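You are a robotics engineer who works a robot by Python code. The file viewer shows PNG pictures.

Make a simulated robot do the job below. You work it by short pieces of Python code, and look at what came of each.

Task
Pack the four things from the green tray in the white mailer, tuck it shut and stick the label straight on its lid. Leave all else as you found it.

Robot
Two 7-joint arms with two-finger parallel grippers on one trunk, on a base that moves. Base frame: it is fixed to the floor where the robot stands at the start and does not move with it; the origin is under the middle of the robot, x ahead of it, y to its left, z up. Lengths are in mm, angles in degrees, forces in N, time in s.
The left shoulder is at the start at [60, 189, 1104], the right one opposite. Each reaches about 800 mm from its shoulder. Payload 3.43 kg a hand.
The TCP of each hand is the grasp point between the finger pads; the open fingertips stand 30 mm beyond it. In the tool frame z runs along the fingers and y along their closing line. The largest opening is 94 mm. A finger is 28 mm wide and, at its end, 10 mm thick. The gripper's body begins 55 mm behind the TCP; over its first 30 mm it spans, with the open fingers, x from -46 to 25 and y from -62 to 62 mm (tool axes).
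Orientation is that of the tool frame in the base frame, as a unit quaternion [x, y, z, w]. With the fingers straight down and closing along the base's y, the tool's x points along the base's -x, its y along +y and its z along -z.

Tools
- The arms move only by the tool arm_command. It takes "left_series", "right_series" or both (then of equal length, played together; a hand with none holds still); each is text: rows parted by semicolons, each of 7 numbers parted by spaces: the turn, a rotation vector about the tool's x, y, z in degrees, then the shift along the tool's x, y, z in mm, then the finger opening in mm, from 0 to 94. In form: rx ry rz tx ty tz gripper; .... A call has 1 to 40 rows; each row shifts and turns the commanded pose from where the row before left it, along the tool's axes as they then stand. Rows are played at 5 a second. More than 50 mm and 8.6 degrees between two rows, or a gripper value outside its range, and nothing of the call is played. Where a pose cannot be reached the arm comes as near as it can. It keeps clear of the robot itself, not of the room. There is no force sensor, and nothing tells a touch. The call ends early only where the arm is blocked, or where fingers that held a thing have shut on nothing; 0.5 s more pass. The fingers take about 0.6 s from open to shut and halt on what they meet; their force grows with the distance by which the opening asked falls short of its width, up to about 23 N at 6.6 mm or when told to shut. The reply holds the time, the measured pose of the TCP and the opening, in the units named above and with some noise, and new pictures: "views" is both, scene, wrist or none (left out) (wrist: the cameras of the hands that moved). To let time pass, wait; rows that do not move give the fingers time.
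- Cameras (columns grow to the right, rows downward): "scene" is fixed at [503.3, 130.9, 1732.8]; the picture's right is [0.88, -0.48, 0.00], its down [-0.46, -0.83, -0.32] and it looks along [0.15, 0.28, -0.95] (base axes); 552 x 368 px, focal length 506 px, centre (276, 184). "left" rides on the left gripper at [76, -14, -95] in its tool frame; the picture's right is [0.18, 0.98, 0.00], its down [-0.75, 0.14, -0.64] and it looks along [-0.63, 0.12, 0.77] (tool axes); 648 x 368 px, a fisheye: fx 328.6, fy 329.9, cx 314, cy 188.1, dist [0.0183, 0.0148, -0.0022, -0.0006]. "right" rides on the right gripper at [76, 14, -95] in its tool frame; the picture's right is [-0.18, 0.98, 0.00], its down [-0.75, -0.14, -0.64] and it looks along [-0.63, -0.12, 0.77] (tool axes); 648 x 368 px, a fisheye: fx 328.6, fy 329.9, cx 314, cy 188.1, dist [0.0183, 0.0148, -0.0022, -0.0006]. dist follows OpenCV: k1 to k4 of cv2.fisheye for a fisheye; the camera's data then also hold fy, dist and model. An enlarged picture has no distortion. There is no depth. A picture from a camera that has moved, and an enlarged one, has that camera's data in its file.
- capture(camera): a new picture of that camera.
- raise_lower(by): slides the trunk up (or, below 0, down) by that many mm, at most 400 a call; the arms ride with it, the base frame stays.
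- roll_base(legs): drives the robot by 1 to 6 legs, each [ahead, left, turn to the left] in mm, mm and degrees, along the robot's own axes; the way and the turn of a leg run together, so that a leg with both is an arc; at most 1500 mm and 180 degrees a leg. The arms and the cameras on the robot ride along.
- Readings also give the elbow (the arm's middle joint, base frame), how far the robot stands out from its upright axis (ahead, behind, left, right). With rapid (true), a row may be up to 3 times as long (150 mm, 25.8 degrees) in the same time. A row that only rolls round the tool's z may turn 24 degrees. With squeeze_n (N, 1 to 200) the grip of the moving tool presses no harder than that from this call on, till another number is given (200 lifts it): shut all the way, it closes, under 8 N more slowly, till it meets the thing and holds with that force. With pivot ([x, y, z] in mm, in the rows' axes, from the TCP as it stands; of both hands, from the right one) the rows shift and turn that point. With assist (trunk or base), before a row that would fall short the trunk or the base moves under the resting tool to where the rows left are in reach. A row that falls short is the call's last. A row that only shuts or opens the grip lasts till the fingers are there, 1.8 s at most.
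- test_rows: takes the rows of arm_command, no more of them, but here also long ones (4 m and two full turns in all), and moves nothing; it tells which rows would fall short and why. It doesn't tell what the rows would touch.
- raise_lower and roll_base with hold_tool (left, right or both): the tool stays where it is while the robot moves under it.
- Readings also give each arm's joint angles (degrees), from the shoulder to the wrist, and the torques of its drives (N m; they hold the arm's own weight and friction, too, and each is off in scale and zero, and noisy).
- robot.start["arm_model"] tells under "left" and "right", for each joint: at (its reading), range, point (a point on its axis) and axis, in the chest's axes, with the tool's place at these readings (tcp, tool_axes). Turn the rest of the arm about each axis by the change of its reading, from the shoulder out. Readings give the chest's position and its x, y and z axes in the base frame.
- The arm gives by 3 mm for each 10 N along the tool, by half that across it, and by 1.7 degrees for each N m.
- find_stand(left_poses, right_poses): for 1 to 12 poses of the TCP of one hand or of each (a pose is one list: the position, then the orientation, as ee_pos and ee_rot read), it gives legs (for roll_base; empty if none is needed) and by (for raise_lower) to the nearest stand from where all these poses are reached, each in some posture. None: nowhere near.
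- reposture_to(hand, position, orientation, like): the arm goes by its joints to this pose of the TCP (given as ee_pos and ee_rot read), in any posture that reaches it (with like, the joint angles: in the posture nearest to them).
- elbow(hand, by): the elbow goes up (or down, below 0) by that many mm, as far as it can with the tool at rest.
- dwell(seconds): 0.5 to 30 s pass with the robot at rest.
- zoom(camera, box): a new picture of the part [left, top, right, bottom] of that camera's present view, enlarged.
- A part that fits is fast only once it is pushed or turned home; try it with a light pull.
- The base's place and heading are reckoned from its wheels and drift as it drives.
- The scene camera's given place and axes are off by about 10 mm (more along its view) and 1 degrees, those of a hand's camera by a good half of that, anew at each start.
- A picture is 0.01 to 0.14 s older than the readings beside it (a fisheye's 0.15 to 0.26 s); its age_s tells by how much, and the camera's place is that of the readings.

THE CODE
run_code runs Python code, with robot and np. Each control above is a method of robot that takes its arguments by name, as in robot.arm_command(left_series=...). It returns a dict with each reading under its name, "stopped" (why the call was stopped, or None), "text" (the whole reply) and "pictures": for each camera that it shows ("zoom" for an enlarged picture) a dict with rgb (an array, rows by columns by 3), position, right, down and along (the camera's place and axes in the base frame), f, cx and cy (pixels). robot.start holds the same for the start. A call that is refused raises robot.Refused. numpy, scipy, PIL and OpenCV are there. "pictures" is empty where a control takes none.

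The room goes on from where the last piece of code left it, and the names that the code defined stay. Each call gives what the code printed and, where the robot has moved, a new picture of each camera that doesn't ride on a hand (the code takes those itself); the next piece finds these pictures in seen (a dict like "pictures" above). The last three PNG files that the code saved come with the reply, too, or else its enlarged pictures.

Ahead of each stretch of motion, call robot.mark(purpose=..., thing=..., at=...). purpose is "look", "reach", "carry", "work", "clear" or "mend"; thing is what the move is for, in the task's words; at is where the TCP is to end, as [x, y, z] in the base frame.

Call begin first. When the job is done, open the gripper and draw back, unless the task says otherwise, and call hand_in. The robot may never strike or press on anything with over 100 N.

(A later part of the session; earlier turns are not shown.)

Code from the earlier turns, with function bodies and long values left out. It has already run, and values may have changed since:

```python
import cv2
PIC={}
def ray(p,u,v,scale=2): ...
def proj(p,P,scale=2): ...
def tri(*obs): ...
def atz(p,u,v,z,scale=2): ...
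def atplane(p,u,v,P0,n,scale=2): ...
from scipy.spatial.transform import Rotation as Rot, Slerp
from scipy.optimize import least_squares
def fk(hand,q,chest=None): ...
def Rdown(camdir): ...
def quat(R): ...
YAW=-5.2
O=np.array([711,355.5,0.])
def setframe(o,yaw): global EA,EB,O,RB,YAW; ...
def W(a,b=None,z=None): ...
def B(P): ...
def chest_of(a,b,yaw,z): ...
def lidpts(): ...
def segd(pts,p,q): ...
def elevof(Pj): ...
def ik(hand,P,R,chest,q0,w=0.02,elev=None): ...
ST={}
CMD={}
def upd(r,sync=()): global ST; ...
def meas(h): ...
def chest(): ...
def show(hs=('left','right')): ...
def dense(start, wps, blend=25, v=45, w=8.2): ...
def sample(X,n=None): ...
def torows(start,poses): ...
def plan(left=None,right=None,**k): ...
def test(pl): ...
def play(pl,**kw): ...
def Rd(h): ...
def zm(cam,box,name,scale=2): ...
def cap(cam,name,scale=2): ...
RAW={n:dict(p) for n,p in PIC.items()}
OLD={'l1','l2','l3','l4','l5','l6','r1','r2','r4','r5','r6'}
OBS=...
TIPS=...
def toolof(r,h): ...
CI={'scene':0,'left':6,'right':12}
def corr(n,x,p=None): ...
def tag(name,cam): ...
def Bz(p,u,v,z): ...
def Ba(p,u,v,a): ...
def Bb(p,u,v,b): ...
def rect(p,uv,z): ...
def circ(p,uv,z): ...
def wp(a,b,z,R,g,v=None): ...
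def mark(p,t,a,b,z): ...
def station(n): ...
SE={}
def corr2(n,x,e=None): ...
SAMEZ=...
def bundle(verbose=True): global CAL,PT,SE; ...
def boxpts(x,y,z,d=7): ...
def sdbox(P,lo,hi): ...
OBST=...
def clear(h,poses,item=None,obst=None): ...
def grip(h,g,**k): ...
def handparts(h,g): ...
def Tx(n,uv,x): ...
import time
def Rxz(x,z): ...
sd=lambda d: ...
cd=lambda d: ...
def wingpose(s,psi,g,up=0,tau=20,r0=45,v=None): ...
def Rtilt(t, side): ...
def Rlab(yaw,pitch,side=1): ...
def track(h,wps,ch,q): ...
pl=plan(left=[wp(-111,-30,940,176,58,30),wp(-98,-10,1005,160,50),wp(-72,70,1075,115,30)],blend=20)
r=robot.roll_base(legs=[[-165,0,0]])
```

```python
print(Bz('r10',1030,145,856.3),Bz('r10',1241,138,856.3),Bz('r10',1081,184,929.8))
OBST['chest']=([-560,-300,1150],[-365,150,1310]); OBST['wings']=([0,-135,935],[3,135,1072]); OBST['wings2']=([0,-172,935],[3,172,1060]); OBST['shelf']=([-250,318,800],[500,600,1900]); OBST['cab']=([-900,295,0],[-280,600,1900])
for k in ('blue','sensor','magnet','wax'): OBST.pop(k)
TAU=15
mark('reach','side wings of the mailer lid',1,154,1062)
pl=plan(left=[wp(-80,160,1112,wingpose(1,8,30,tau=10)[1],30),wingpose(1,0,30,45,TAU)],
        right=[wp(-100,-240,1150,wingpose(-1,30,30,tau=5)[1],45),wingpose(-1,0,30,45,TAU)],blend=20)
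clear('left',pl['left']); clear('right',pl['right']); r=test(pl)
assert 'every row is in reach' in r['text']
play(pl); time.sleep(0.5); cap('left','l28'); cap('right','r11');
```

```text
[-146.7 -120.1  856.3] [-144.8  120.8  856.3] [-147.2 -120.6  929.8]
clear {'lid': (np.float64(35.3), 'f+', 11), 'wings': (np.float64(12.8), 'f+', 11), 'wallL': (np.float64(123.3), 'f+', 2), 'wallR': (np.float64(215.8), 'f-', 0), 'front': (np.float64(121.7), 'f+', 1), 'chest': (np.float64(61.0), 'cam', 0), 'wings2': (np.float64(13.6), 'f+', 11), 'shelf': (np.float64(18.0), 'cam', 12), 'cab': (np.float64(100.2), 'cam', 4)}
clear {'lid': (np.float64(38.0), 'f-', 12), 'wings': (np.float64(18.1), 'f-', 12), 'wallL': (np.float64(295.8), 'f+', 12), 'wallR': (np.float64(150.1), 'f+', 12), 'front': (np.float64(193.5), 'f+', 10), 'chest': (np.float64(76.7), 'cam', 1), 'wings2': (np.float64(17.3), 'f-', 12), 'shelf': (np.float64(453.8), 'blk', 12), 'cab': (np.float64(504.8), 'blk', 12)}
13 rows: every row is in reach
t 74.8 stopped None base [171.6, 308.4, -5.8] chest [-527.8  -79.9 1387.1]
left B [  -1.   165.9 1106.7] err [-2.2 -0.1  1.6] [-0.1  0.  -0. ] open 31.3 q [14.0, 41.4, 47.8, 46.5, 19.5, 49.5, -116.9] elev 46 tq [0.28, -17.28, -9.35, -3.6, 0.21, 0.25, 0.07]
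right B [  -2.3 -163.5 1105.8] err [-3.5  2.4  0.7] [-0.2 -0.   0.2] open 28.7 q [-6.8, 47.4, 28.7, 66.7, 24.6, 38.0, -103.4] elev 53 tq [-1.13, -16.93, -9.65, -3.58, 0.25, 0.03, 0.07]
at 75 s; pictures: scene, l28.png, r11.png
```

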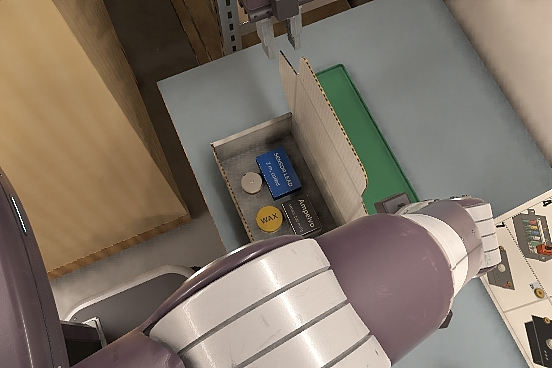

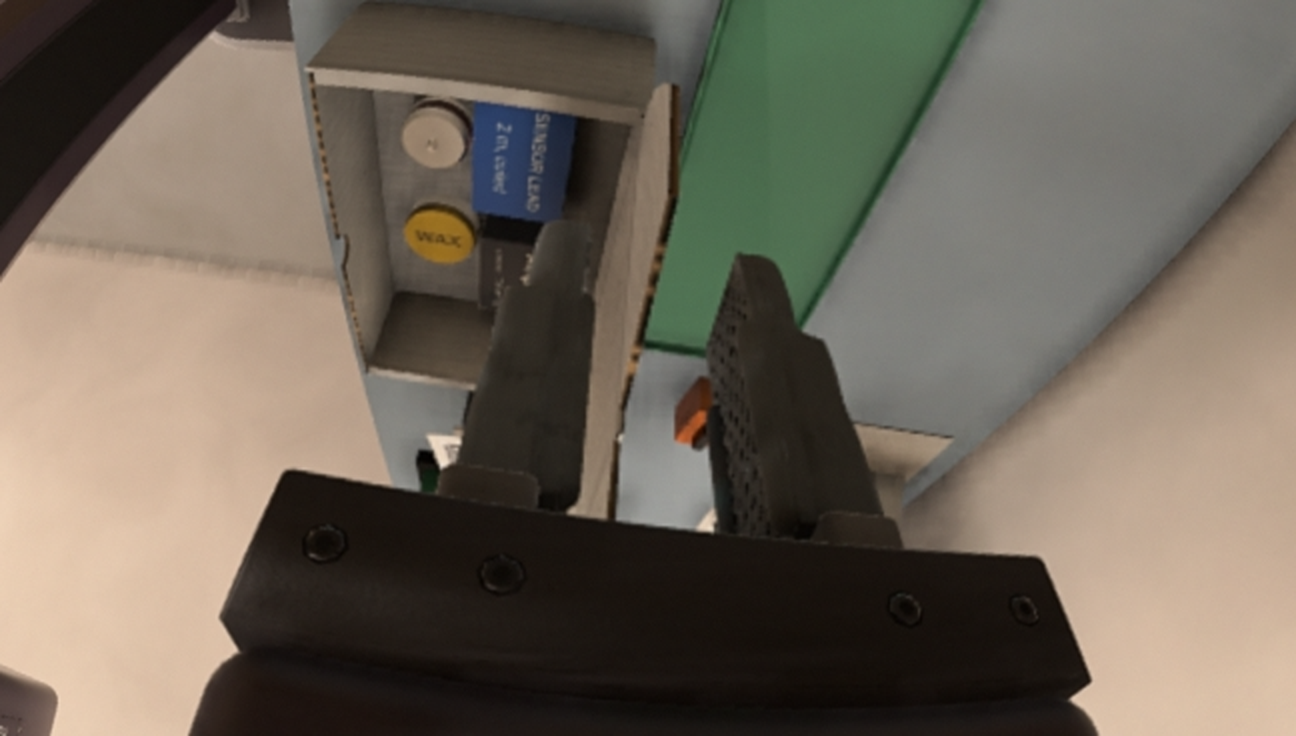

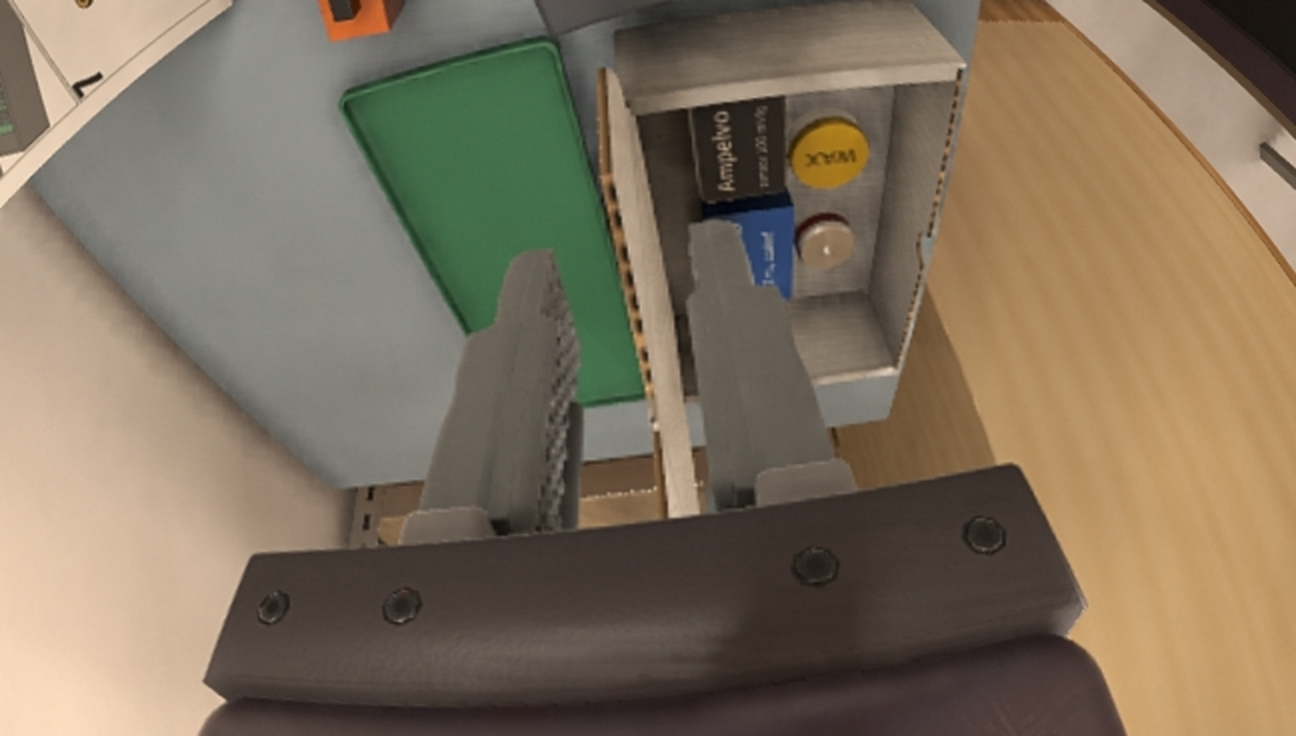

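```python
zm('left',[140,10,360,200],'l29'); zm('right',[280,10,500,200],'r12');
BP={n:((PT[n]-O)@RB) for n in PT}
for n,pic in (('FLt','l29'),('FRt','l29'),('wLt','l29'),('wLc','l29'),('FLt','r12'),('FRt','r12'),('wRt','r12'),('wRc','r12')): print(n,pic,proj(pic,PT[n]).round())
```

```text
l29 2.46 times; it has an f, cx and cy of its own 808.4 522.5 574.1 (648, 648, 3)
r12 2.42 times; it has an f, cx and cy of its own 793.9 90.6 573.5 (648, 648, 3)
FLt l29 [[101. 235.]]
FRt l29 [[ 360. 1132.]]
wLt l29 [[1137.  653.]]
wLc l29 [[1149.  339.]]
FLt r12 [[ 869. 1130.]]
FRt r12 [[1145.  238.]]
wRt r12 [[130. 629.]]
wRc r12 [[109. 330.]]
at 75 s; pictures: l29.png, r12.png
```

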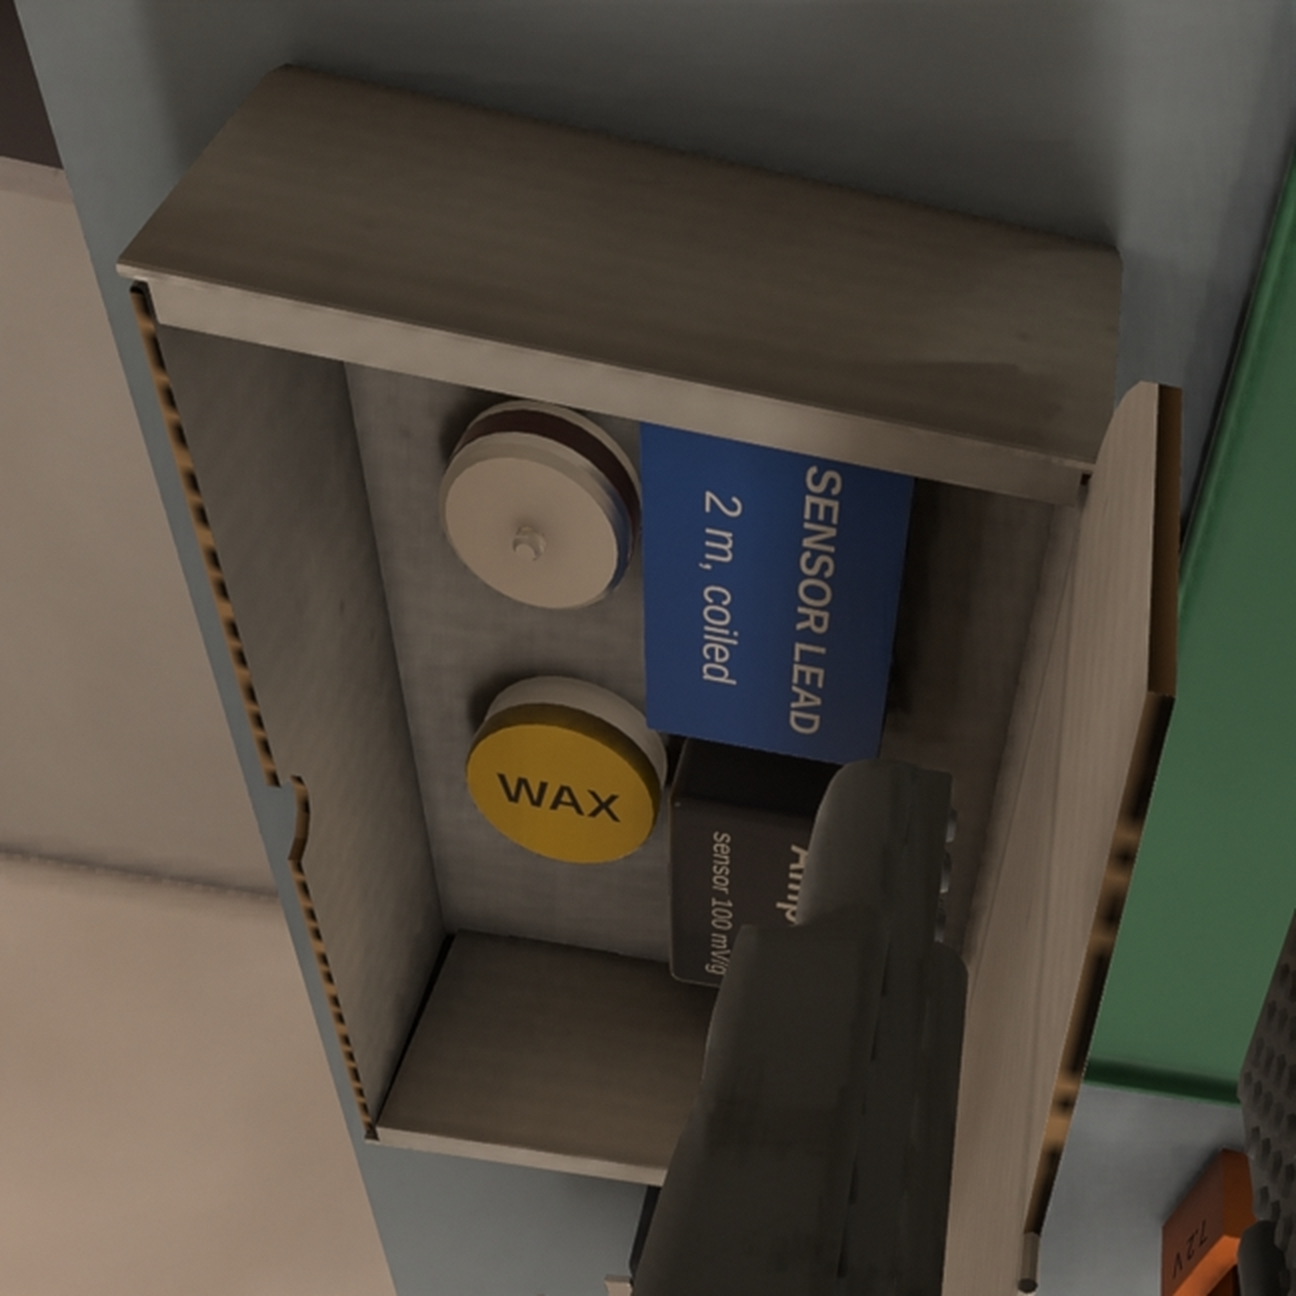

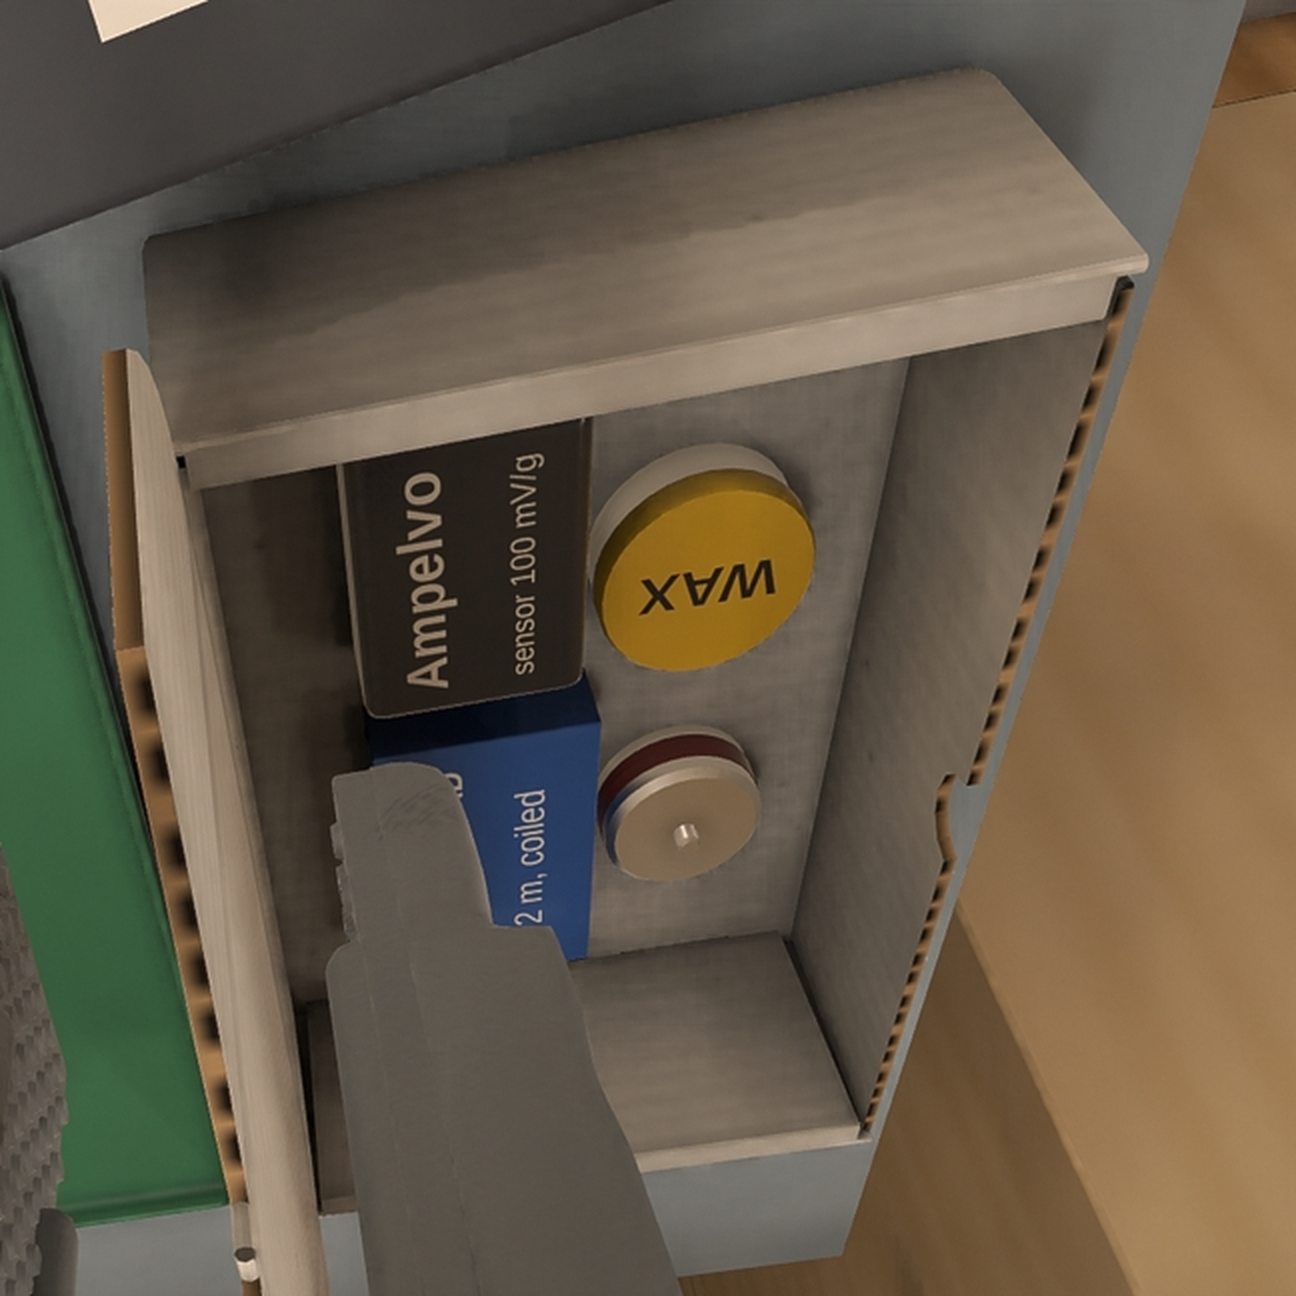

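```python
def settle():
    upd(robot.dwell(seconds=0.5))
settle(); show()
zm('left',[140,10,360,200],'l30'); zm('right',[280,10,500,200],'r13')
def trackpts(n1,n2,uv):
    g1=cv2.cvtColor(PIC[n1]['rgb'],cv2.COLOR_RGB2GRAY); g2=cv2.cvtColor(PIC[n2]['rgb'],cv2.COLOR_RGB2GRAY)
    p=(np.array(uv,np.float32)/2).reshape(-1,1,2); q,st,_=cv2.calcOpticalFlowPyrLK(g1,g2,p,None,winSize=(21,21)); return (q.reshape(-1,2)*2).round(1)
Lp=[(118,266),(366,1141),(1148,690),(1158,386),(285,63),(1119,250),(527,549),(1026,1232),(498,773),(647,727)]
Rp=[(1146,259),(871,1139),(143,646),(127,349),(987,68),(685,840),(776,594),(600,720),(102,42),(244,1202)]
print(trackpts('l29','l30',Lp)-Lp); print(trackpts('r12','r13',Rp)-Rp)
zm('scene',[230,0,350,80],'s11');
```

```text
t 75.3 stopped None base [171.6, 308.4, -5.8] chest [-527.9  -79.8 1387.1]
left B [  -2.8  167.1 1106.8] err [-4.   1.2  1.7] [-0.1  0.  -0. ] open 31.3 q [14.0, 41.3, 47.8, 46.5, 19.5, 49.6, -116.9] elev 46 tq [-0.06, -16.38, -9.46, -3.94, 0.27, 0.19, 0.07]
right B [  -2.4 -163.4 1105.8] err [-3.6  2.5  0.7] [-0.2 -0.   0.2] open 28.7 q [-6.8, 47.4, 28.7, 66.8, 24.6, 38.0, -103.4] elev 53 tq [-1.14, -16.61, -9.71, -3.99, 0.24, 0.06, 0.04]
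l30 2.46 times; it has an f, cx and cy of its own 808.4 522.5 574.1 (648, 648, 3)
r13 2.42 times; it has an f, cx and cy of its own 793.9 90.6 573.5 (648, 648, 3)
[[ 3.09999847 -3.6000061 ]
 [ 1.20001221 -3.19995117]
 [ 2.30004883 -6.09997559]
 [ 1.40002441 -5.        ]
 [15.79998779 -1.90000153]
 [-2.30004883 -3.30000305]
 [ 1.59997559 -7.59997559]
 [ 1.69995117 -8.        ]
 [ 1.20001221 -2.09997559]
 [ 2.20001221 -1.40002441]]
[[-0.19995117  1.8999939 ]
 [ 0.09997559  0.5       ]
 [ 1.30000305  2.70001221]
 [ 1.3999939   2.5       ]
 [-0.40002441  1.90000153]
 [ 0.09997559  0.79998779]
 [ 0.09997559  1.20001221]
 [ 0.          0.79998779]
 [ 1.19999695  3.        ]
 [ 0.69999695  0.59997559]]
s11 4.60 times; it has an f, cx and cy of its own 2325.5 211.6 846.4 (368, 552, 3)
at 75 s; pictures: scene, l30.png, r13.png, s11.png
```

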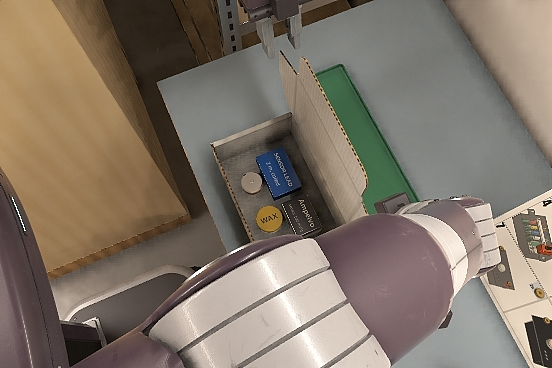

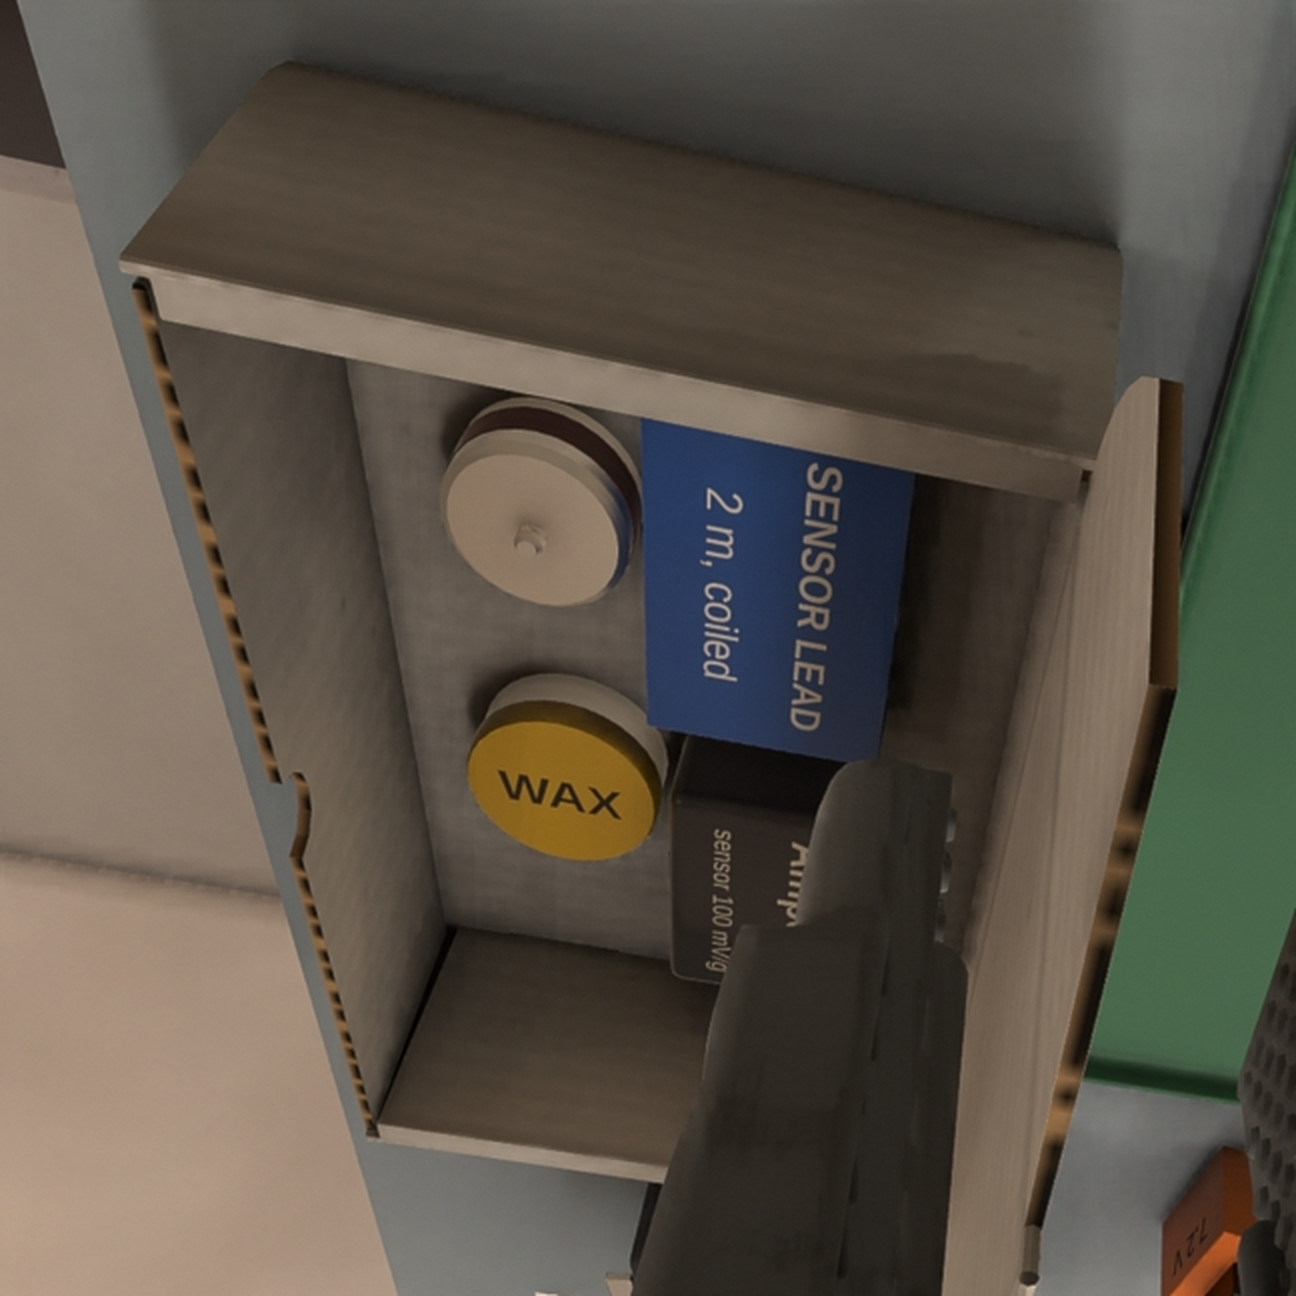

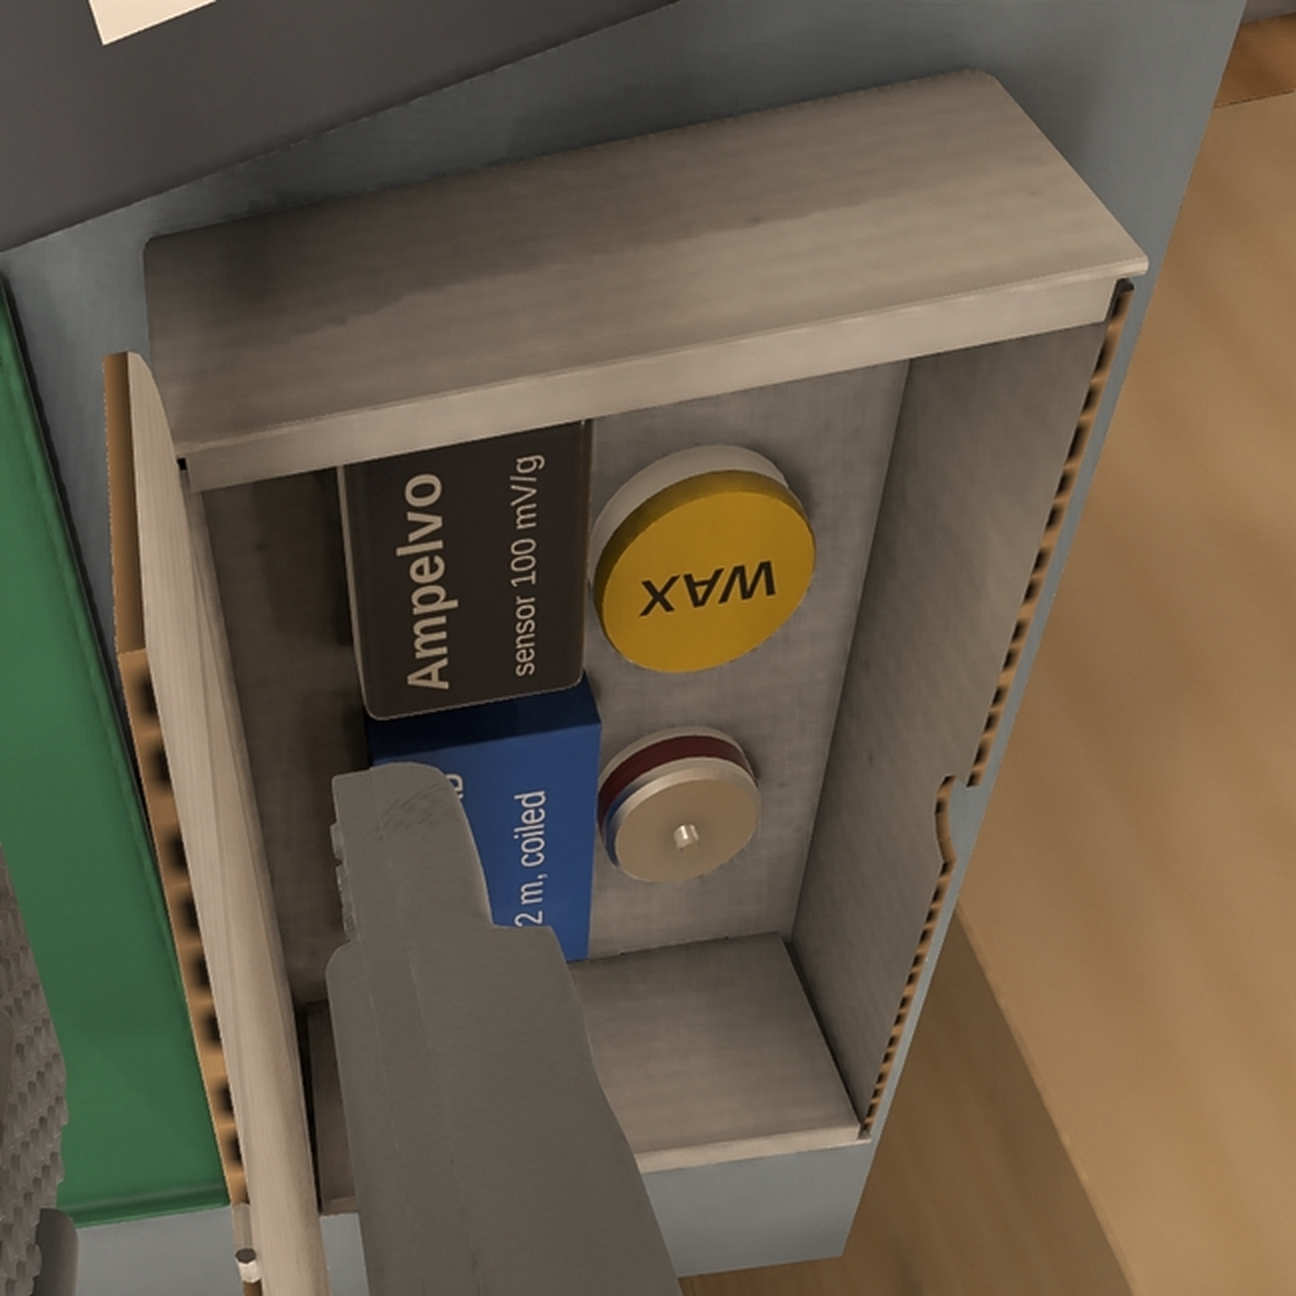

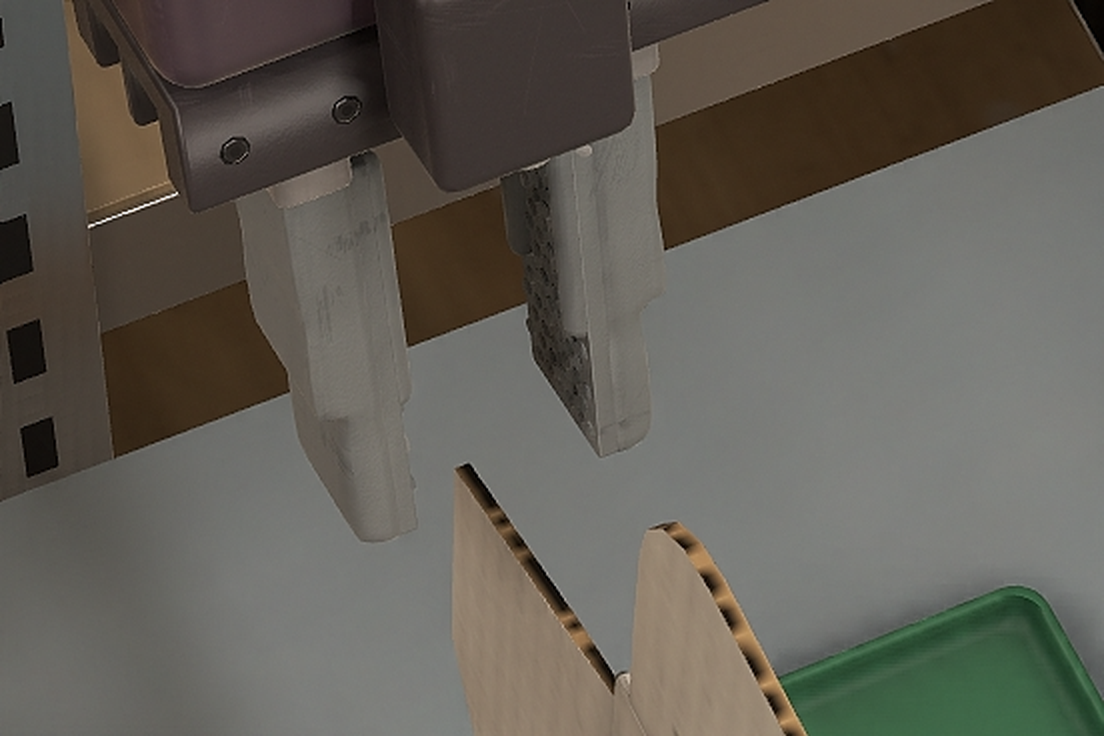

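```python
MID={n for n in RAW if RAW[n]['cam']!='scene' and n not in OLD}-{'r10','l28','r11','l29','r12','l30','r13'}
for n,o in dict(FLt=[('l30',120,263),('r13',871,1140)],FRt=[('l30',368,1138),('r13',1146,261)],wLt=[('l30',1150,683)],wLc=[('l30',1159,380)],wLr=[('l30',1028,1224)],FLb=[('l30',287,60)],
    wRt=[('r13',144,649)],wRc=[('r13',128,352)],wRr=[('r13',245,1204)],FRb=[('r13',987,70)],lab2=[('r13',103,45)],notchL=[('l30',275,781),('r13',951,860)],notchR=[('l30',297,857),('r13',972,785)]).items(): OBS[n]+=o
OBS['stud2']=[('l30',526,547),('r13',685,841),('s9',383,668)]; OBS['bluA']=[('l30',648,725),('r13',600,721),('s10',251,58)]; OBS['waxW2']=[('l30',498,770),('r13',776,595),('s10',150,208)]
STIPS=[('s11',416,530,-1,-31.3,'l30'),('s11',600,455,-1,31.3,'l30'),('s11',534,358,1,31.3,'l30')]
TIPS+=[('l30',951,772,1,-31.3),('r13',333,776,1,28.7),('l21',610,193,1,-54.2)]
CAL=np.concatenate([CAL,np.zeros(3)]); NC=26
def corr(n,x,p=None):
    p=dict(RAW[n] if p is None else p); c=x[CI[p['cam']]:CI[p['cam']]+6]
    M=np.stack([p['right'],p['down'],p['along']],1); pos=p['position']+M@c[:3]; M=M@Rot.from_rotvec(np.radians(c[3:])).as_matrix()
    if n in OLD or n in MID:
        e=x[18:21] if n in OLD else x[23:26]
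        Z=Rot.from_euler('z',e[2],degrees=True).as_matrix(); t=np.array([e[0],e[1],0]); pos=Z@pos+t; M=Z@M
        if 'tool' in p: p['tool']=(Z@p['tool'][0]+t,Z@p['tool'][1])
    p.update(position=pos,right=M[:,0],down=M[:,1],along=M[:,2]); return p
def bundle():
    global CAL,PT,SE
    names=list(OBS); used={o[0] for n in names for o in OBS[n]}|{t[0] for t in TIPS+STIPS}
    sts=sorted({station(n) for n in used}-{None}); k=NC+6*len(sts)
    x0=np.concatenate([CAL,np.zeros(k-NC)]+[tri(*OBS[n])[0] for n in names])
    def loc(o):
        p=RAW[o[0]]; d=ray(p,o[1],o[2])[1]; return np.linalg.solve(np.stack([p['right'],p['down'],p['along']],1),d)
    G={u:([i for i,n in enumerate(names) for o in OBS[n] if o[0]==u],np.array([loc(o) for n in names for o in OBS[n] if o[0]==u])) for u in used}
    LT=[loc(t) for t in TIPS+STIPS]; si={n:(sts.index(station(n)) if station(n) else None) for n in used}
    def f(x):
        E=x[NC:k].reshape(-1,6); X=x[k:].reshape(-1,3); r=[]
        C={n:corr2(n,x,None if si[n] is None else E[si[n]]) for n in used}
        for u in sorted(used):
            if G[u][0]:
                p=C[u]; r.append(np.cross((X[G[u][0]]-p['position'])@np.stack([p['right'],p['down'],p['along']],1),G[u][1]).ravel()/0.5)
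        for t,d in zip(TIPS+STIPS,LT):
            p=C[t[0]]; P,R=C[t[5] if len(t)>5 else t[0]]['tool']; v=P+R@np.array([t[3]*(13.5+x[21]),t[4]/2,30+x[22]])-p['position']
            r.append(np.cross([v@p['right'],v@p['down'],v@p['along']],d)/0.5)
        r.append(x[:NC]/np.array([8,8,12,.8,.8,.8]+[4,4,6,.5,.5,.5]*2+[6,6,.6,1,.5,3,3,.3])); r.append((E/np.array([1,1,1,.15,.15,.15])).ravel())
        for g in SAMEZ:
            z=X[[names.index(n) for n in g],2]; r.append((z-z.mean())/0.5)
        return np.concatenate(r)
    s=least_squares(f,x0,loss='soft_l1',f_scale=2,max_nfev=12); CAL=s.x[:NC]; PT={n:s.x[k+3*i:k+3+3*i] for i,n in enumerate(names)}
    SE={st:s.x[NC+6*i:NC+6+6*i] for i,st in enumerate(sts)}
    for n in RAW: PIC[n]=corr2(n,CAL,SE.get(station(n)))
    print('cal',CAL.round(2),'cost',s.cost)
    for st in SE: print(st[0],np.array(st[1:]),SE[st].round(2))
bundle()
d=(PT['FLt']-PT['FRt'])+(PT['wLt']-PT['wRt']); yaw=np.degrees(np.arctan2(-d[0],d[1]))
print(B((PT['wLt']+PT['wRt']+PT['wLr']+PT['wRr'])/4))
setframe((PT['wLt']+PT['wRt']+PT['wLr']+PT['wRr'])/4,yaw); print(O,YAW)
for n in PT: print(n,B(PT[n]),max(tri(*OBS[n])[1]),end='; ')
print('\nflap',[Ba('l10',u,v,3) for u,v in [(665,817),(622,818),(1000,1203),(557,297)]])
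print(Bb('l30',1030,1277,107.5),Bb('r13',244,1255,-107.5),Bz('r13',1103,323,934),Bz('l30',160,320,934),Bz('r13',190,491,934))
```

```text
cal [ -2.37   5.96 -13.61  -0.2    0.13   0.    -5.    -1.58  -2.38   0.21  -0.26  -0.6   -2.38  -0.88  -0.72   0.12   0.47   0.08  -1.91   6.64  -0.41   0.43
  -0.07  -0.69   0.09   0.04] cost 90.03394243944808
left [ 363.  451. 1312.] [ 0.13  0.24 -0.69  0.02  0.07  0.03]
left [ 363.  452. 1032.] [ 0.11 -0.76  0.09  0.02 -0.1  -0.03]
left [ 718.  511. 1107.] [-0.37  0.57 -0.63  0.11  0.15 -0.04]
left [800. 453. 985.] [-0.41  0.26  3.63  0.03  0.07  0.05]
left [802. 300. 894.] [-0.  0. -0.  0.  0.  0.]
left [ 812.  461. 1203.] [ 0.26 -0.69 -1.03 -0.03 -0.01  0.04]
right [ 346.   58. 1034.] [-0.19 -0.18  0.16  0.04 -0.18 -0.01]
right [ 347.   58. 1315.] [-0.1   0.88 -0.4   0.03  0.06  0.01]
right [ 571.  -58. 1200.] [ 0.07  0.41  0.56  0.06  0.05 -0.08]
right [ 688.  182. 1106.] [ 0.6  -0.68 -0.04 -0.04 -0.08  0.05]
[  -0.3    0.3 1063.8]
[705.13245592 344.57620185   0.        ] -5.227622056397304
FLt [-153.   118.9  932.6] 0.7; FLb [-152.   118.8  858.9] 0.5; BLti [ -2.2 111.1 933.9] 0.6; BLf [ -4.1 108.2 864.2] 0.4; FRt [-152.7 -119.4  932.1] 0.8; FRb [-152.8 -118.   859.5] 0.4; BRti [  -2.2 -111.6  937.1] 0.3; lab0 [-113.1 -194.5  931.9] 0.2; lab1 [-102.4 -269.7  931.9] 0.2; lab2 [  -0.6 -178.3  932.9] 0.4; lab3 [  10.3 -253.5  932.6] 0.5; dot [-71.4 110.8 929.8] 0.2; dot2 [ -1.1 137.1 973.2] 0.4; dot3 [  -1.1   86.1 1004.7] 0.3; dot4 [  -0.8   85.  1098.6] 0.0; notchL [-151.3   10.8  932. ] 0.4; notchR [-151.1  -11.3  931.9] 0.4; wLc [ -0.6 170.6 998.7] 0.9; wLt [  -0.   170.3 1052.8] 1.0; wLr [   0.2  108.5 1075.1] 0.7; wRc [   0.1 -170.3  997.7] 0.5; wRt [  -0.3 -170.2 1052.1] 0.3; wRr [   0.1 -108.5 1075.2] 0.5; bat0 [ 100.3 -161.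   893.3] 0.3; bat1 [ 129.7 -165.   893.3] 0.2; bat2 [ 121.6 -218.1  893.1] 0.2; bat3 [  92.1 -213.9  893.3] 0.3; batb [ 100.3 -160.8  859. ] 0.2; blu0 [132.  129.6 883.3] 0.2; blu1 [116.3  78.4 883.4] 0.3; blu1b [116.6  78.1 862. ] 0.1; blu2 [ 51.8 154.2 883. ] 0.2; stud [127.9  32.8 885.2] 0.4; senA [116.6 -30.5 889.5] 0.4; senO [ 80.9 -66.3 889.8] 0.7; blu3 [ 36.1 102.4 883.1] 0.1; blu0b [132.1 129.5 862.1] 0.0; waxW [ 74.   37.9 878. ] 0.1; waxX [ 43.4  44.3 878.8] 0.0; BLb [  1.6 119.1 858.9] 0.2; stud2 [-108.7   43.7  883.2] 0.8; bluA [-84.9  -0.7 881.9] 0.3; waxW2 [-122.4  -25.6  879.7] 0.8; 
flap [array([   3. ,  102.8, 1083.3]), array([   3. ,  108. , 1082.8]), array([   3. ,   76.1, 1148.9]), array([  3. , 106.7, 935.1])]
[   1.8  107.5 1081.8] [   1.1 -107.5 1081.5] [-147.7 -111.3  934. ] [-148.1  111.   934. ] [  -1.3 -111.6  934. ]
at 75 s; pictures: none, as the robot has not moved
```

```python
def wingpose(s,psi,g,up=0,tau=15,r0=45,v=None):
    e=np.array([-sd(psi),s*cd(psi),0]); z=-e*sd(tau)+np.array([0,0,-cd(tau)])
    top=np.array([1.3,s*108,1075-0.371*r0])+e*r0; p=top-z*(5+up)
    return wp(*p,Rxz(e,z),g,v)
def both(f): return dict(left=f(1),right=f(-1))
pl1=plan(**both(lambda s:[wingpose(s,0,24,0,v=18)]),blend=10)
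pl2=both(lambda s:[wingpose(s,0,7)])
fold=lambda a,b,n,g=7:both(lambda s:[wingpose(s,x,g) for x in np.linspace(a,b,n+1)[1:]])
allp={h:pl1[h]+pl2[h]+fold(0,108,18)[h] for h in pl1}
r=test(allp); assert 'every row is in reach' in r['text']
play(pl1); play(pl2,squeeze_n=12)
mark('work','side wings of the mailer lid',-44,96,1062)
play(fold(0,50,9)); cap('left','l31'); cap('right','r14');
```

```text
22 rows: every row is in reach
t 76.5 stopped None base [171.6, 308.4, -5.8] chest [-527.6  -80.3 1387.1]
left B [  -2.5  153.9 1063.9] err [-3.8 -0.4  0.8] [-0.4 -0.2  0. ] open 23.0 q [12.7, 47.3, 48.1, 43.9, 21.3, 45.8, -117.9] elev 49 tq [0.27, -16.91, -8.97, -3.55, 0.34, 0.14, 0.01]
right B [  -2.1 -153.  1063.8] err [-3.4  1.3  0.7] [-0.3 -0.3  0.2] open 22.8 q [-8.4, 53.5, 29.4, 62.9, 26.1, 34.6, -103.9] elev 56 tq [-1.25, -16.47, -9.78, -4.06, 0.12, 0.14, 0.1]
t 77.5 stopped None base [171.6, 308.4, -5.8] chest [-527.3  -80.4 1387.1]
left B [  -2.3  154.2 1063.6] err [-3.6 -0.1  0.5] [-0.3 -0.2 -0.1] open 8.5 q [12.6, 47.2, 48.2, 44.0, 21.1, 45.5, -117.7] elev 49 tq [0.12, -16.78, -8.7, -3.44, 0.24, 0.24, 0.05]
right B [  -2.5 -153.1 1063.8] err [-3.8  1.2  0.7] [-0.  -0.3  0.2] open 7.6 q [-8.2, 53.5, 29.4, 62.8, 26.6, 34.8, -104.6] elev 56 tq [-1.23, -17.33, -9.51, -3.58, 0.23, 0.1, 0.09]
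t 79.8 stopped None base [171.6, 308.4, -5.8] chest [-529.3  -80.2 1388.9]
left B [ -38.4  138.7 1064.3] err [-4.3  0.9  1.2] [-0.1 -0.4  0.4] open 7.6 q [10.0, 30.3, 60.5, 62.4, 35.4, 20.0, -81.9] elev 63 tq [-1.08, -13.75, -8.75, -3.24, 0.41, 0.35, 0.15]
right B [ -37.9 -137.  1066.1] err [-3.7  0.8  3. ] [-0.4 -0.5 -0.2] open 7.6 q [-14.8, 44.0, 33.3, 81.5, 39.4, 9.3, -63.8] elev 69 tq [-3.13, -14.94, -8.79, -3.17, 0.2, 0.47, 0.04]
at 80 s; pictures: scene, l31.png, r14.png
```

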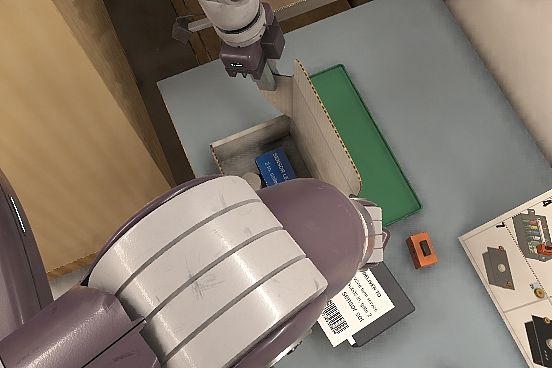

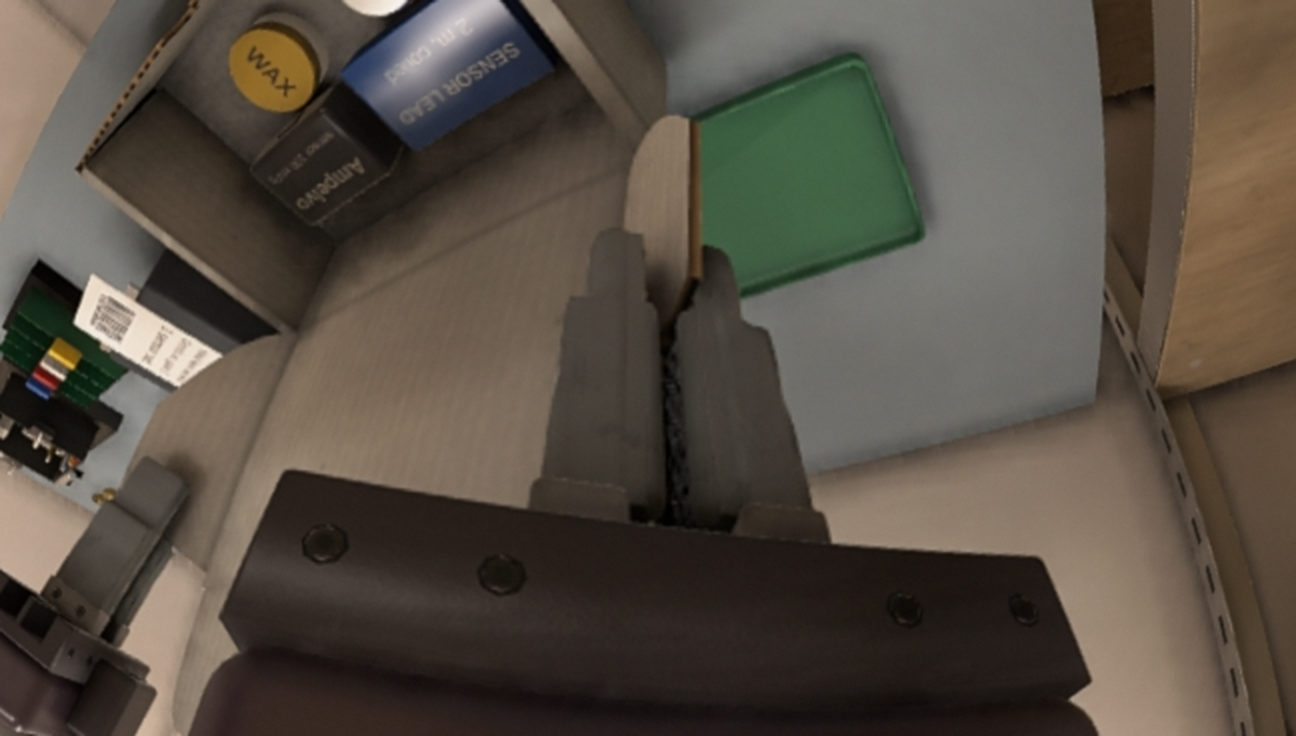

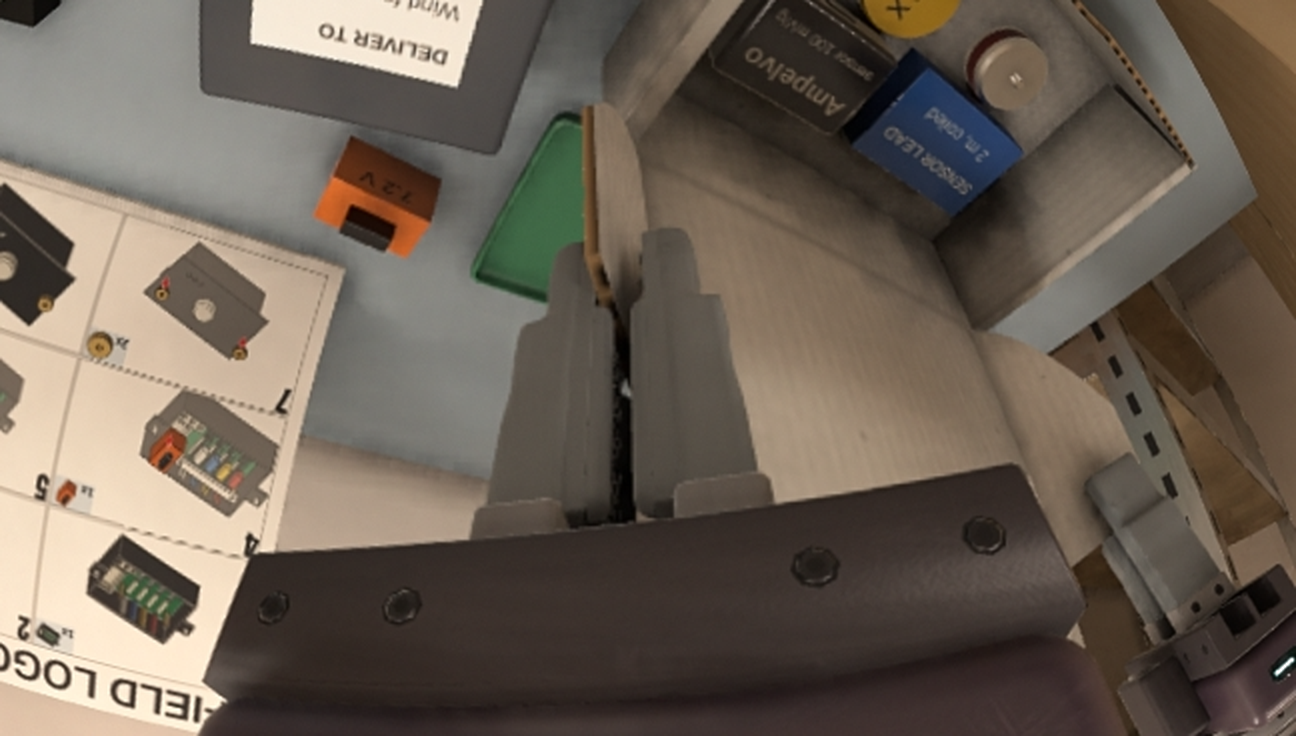

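```python
CMD['left'][0]=CMD['left'][0]+RB@np.array([-3.5,0.2,0.7]); CMD['right'][0]=CMD['right'][0]+RB@np.array([-3.5,1.2,0.9])
play(fold(50,110,10)); cap('left','l32',1)
play(both(lambda s:[wingpose(s,110,62)])); settle(); cap('left','l33'); cap('right','r15');
```

```text
t 83.3 stopped None base [171.6, 308.4, -5.8] chest [-529.6  -81.7 1383.1]
left B [ -43.6   93.3 1064.1] err [-1.4  1.2  1. ] [-0.1 -0.1  0.3] open 7.5 q [-4.6, 61.8, -7.2, 114.3, 67.7, -6.9, -43.0] elev 79 tq [-0.35, -14.12, -6.0, -2.3, -0.16, 0.02, 0.11]
right B [ -43.1  -92.5 1063.7] err [-0.9 -0.3  0.6] [ 0.1 -0.1 -0.2] open 7.5 q [-27.8, 38.5, 49.5, 61.7, 150.3, -22.5, -105.8] elev 60 tq [-2.3, -15.74, -10.18, -3.93, 0.06, 0.49, 0.03]
t 84.0 stopped None base [171.7, 308.4, -5.8] chest [-527.9  -80.2 1382.8]
left B [ -41.4   92.9 1064.5] err [0.8 0.8 1.4] [-0.2 -0.2  0. ] open 62.3 q [-4.5, 61.6, -6.4, 113.7, 65.0, -6.8, -40.6] elev 79 tq [-0.17, -16.79, -6.67, -2.38, -0.16, 0.02, 0.11]
right B [ -42.9  -92.  1063.8] err [-0.7  0.2  0.7] [-0.2 -0.3 -0.2] open 62.4 q [-28.0, 38.0, 50.1, 61.7, 149.1, -22.5, -104.4] elev 60 tq [-1.82, -15.7, -8.71, -3.14, -0.02, 0.19, 0.13]
at 85 s; pictures: scene, l32.png, l33.png, r15.png
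```

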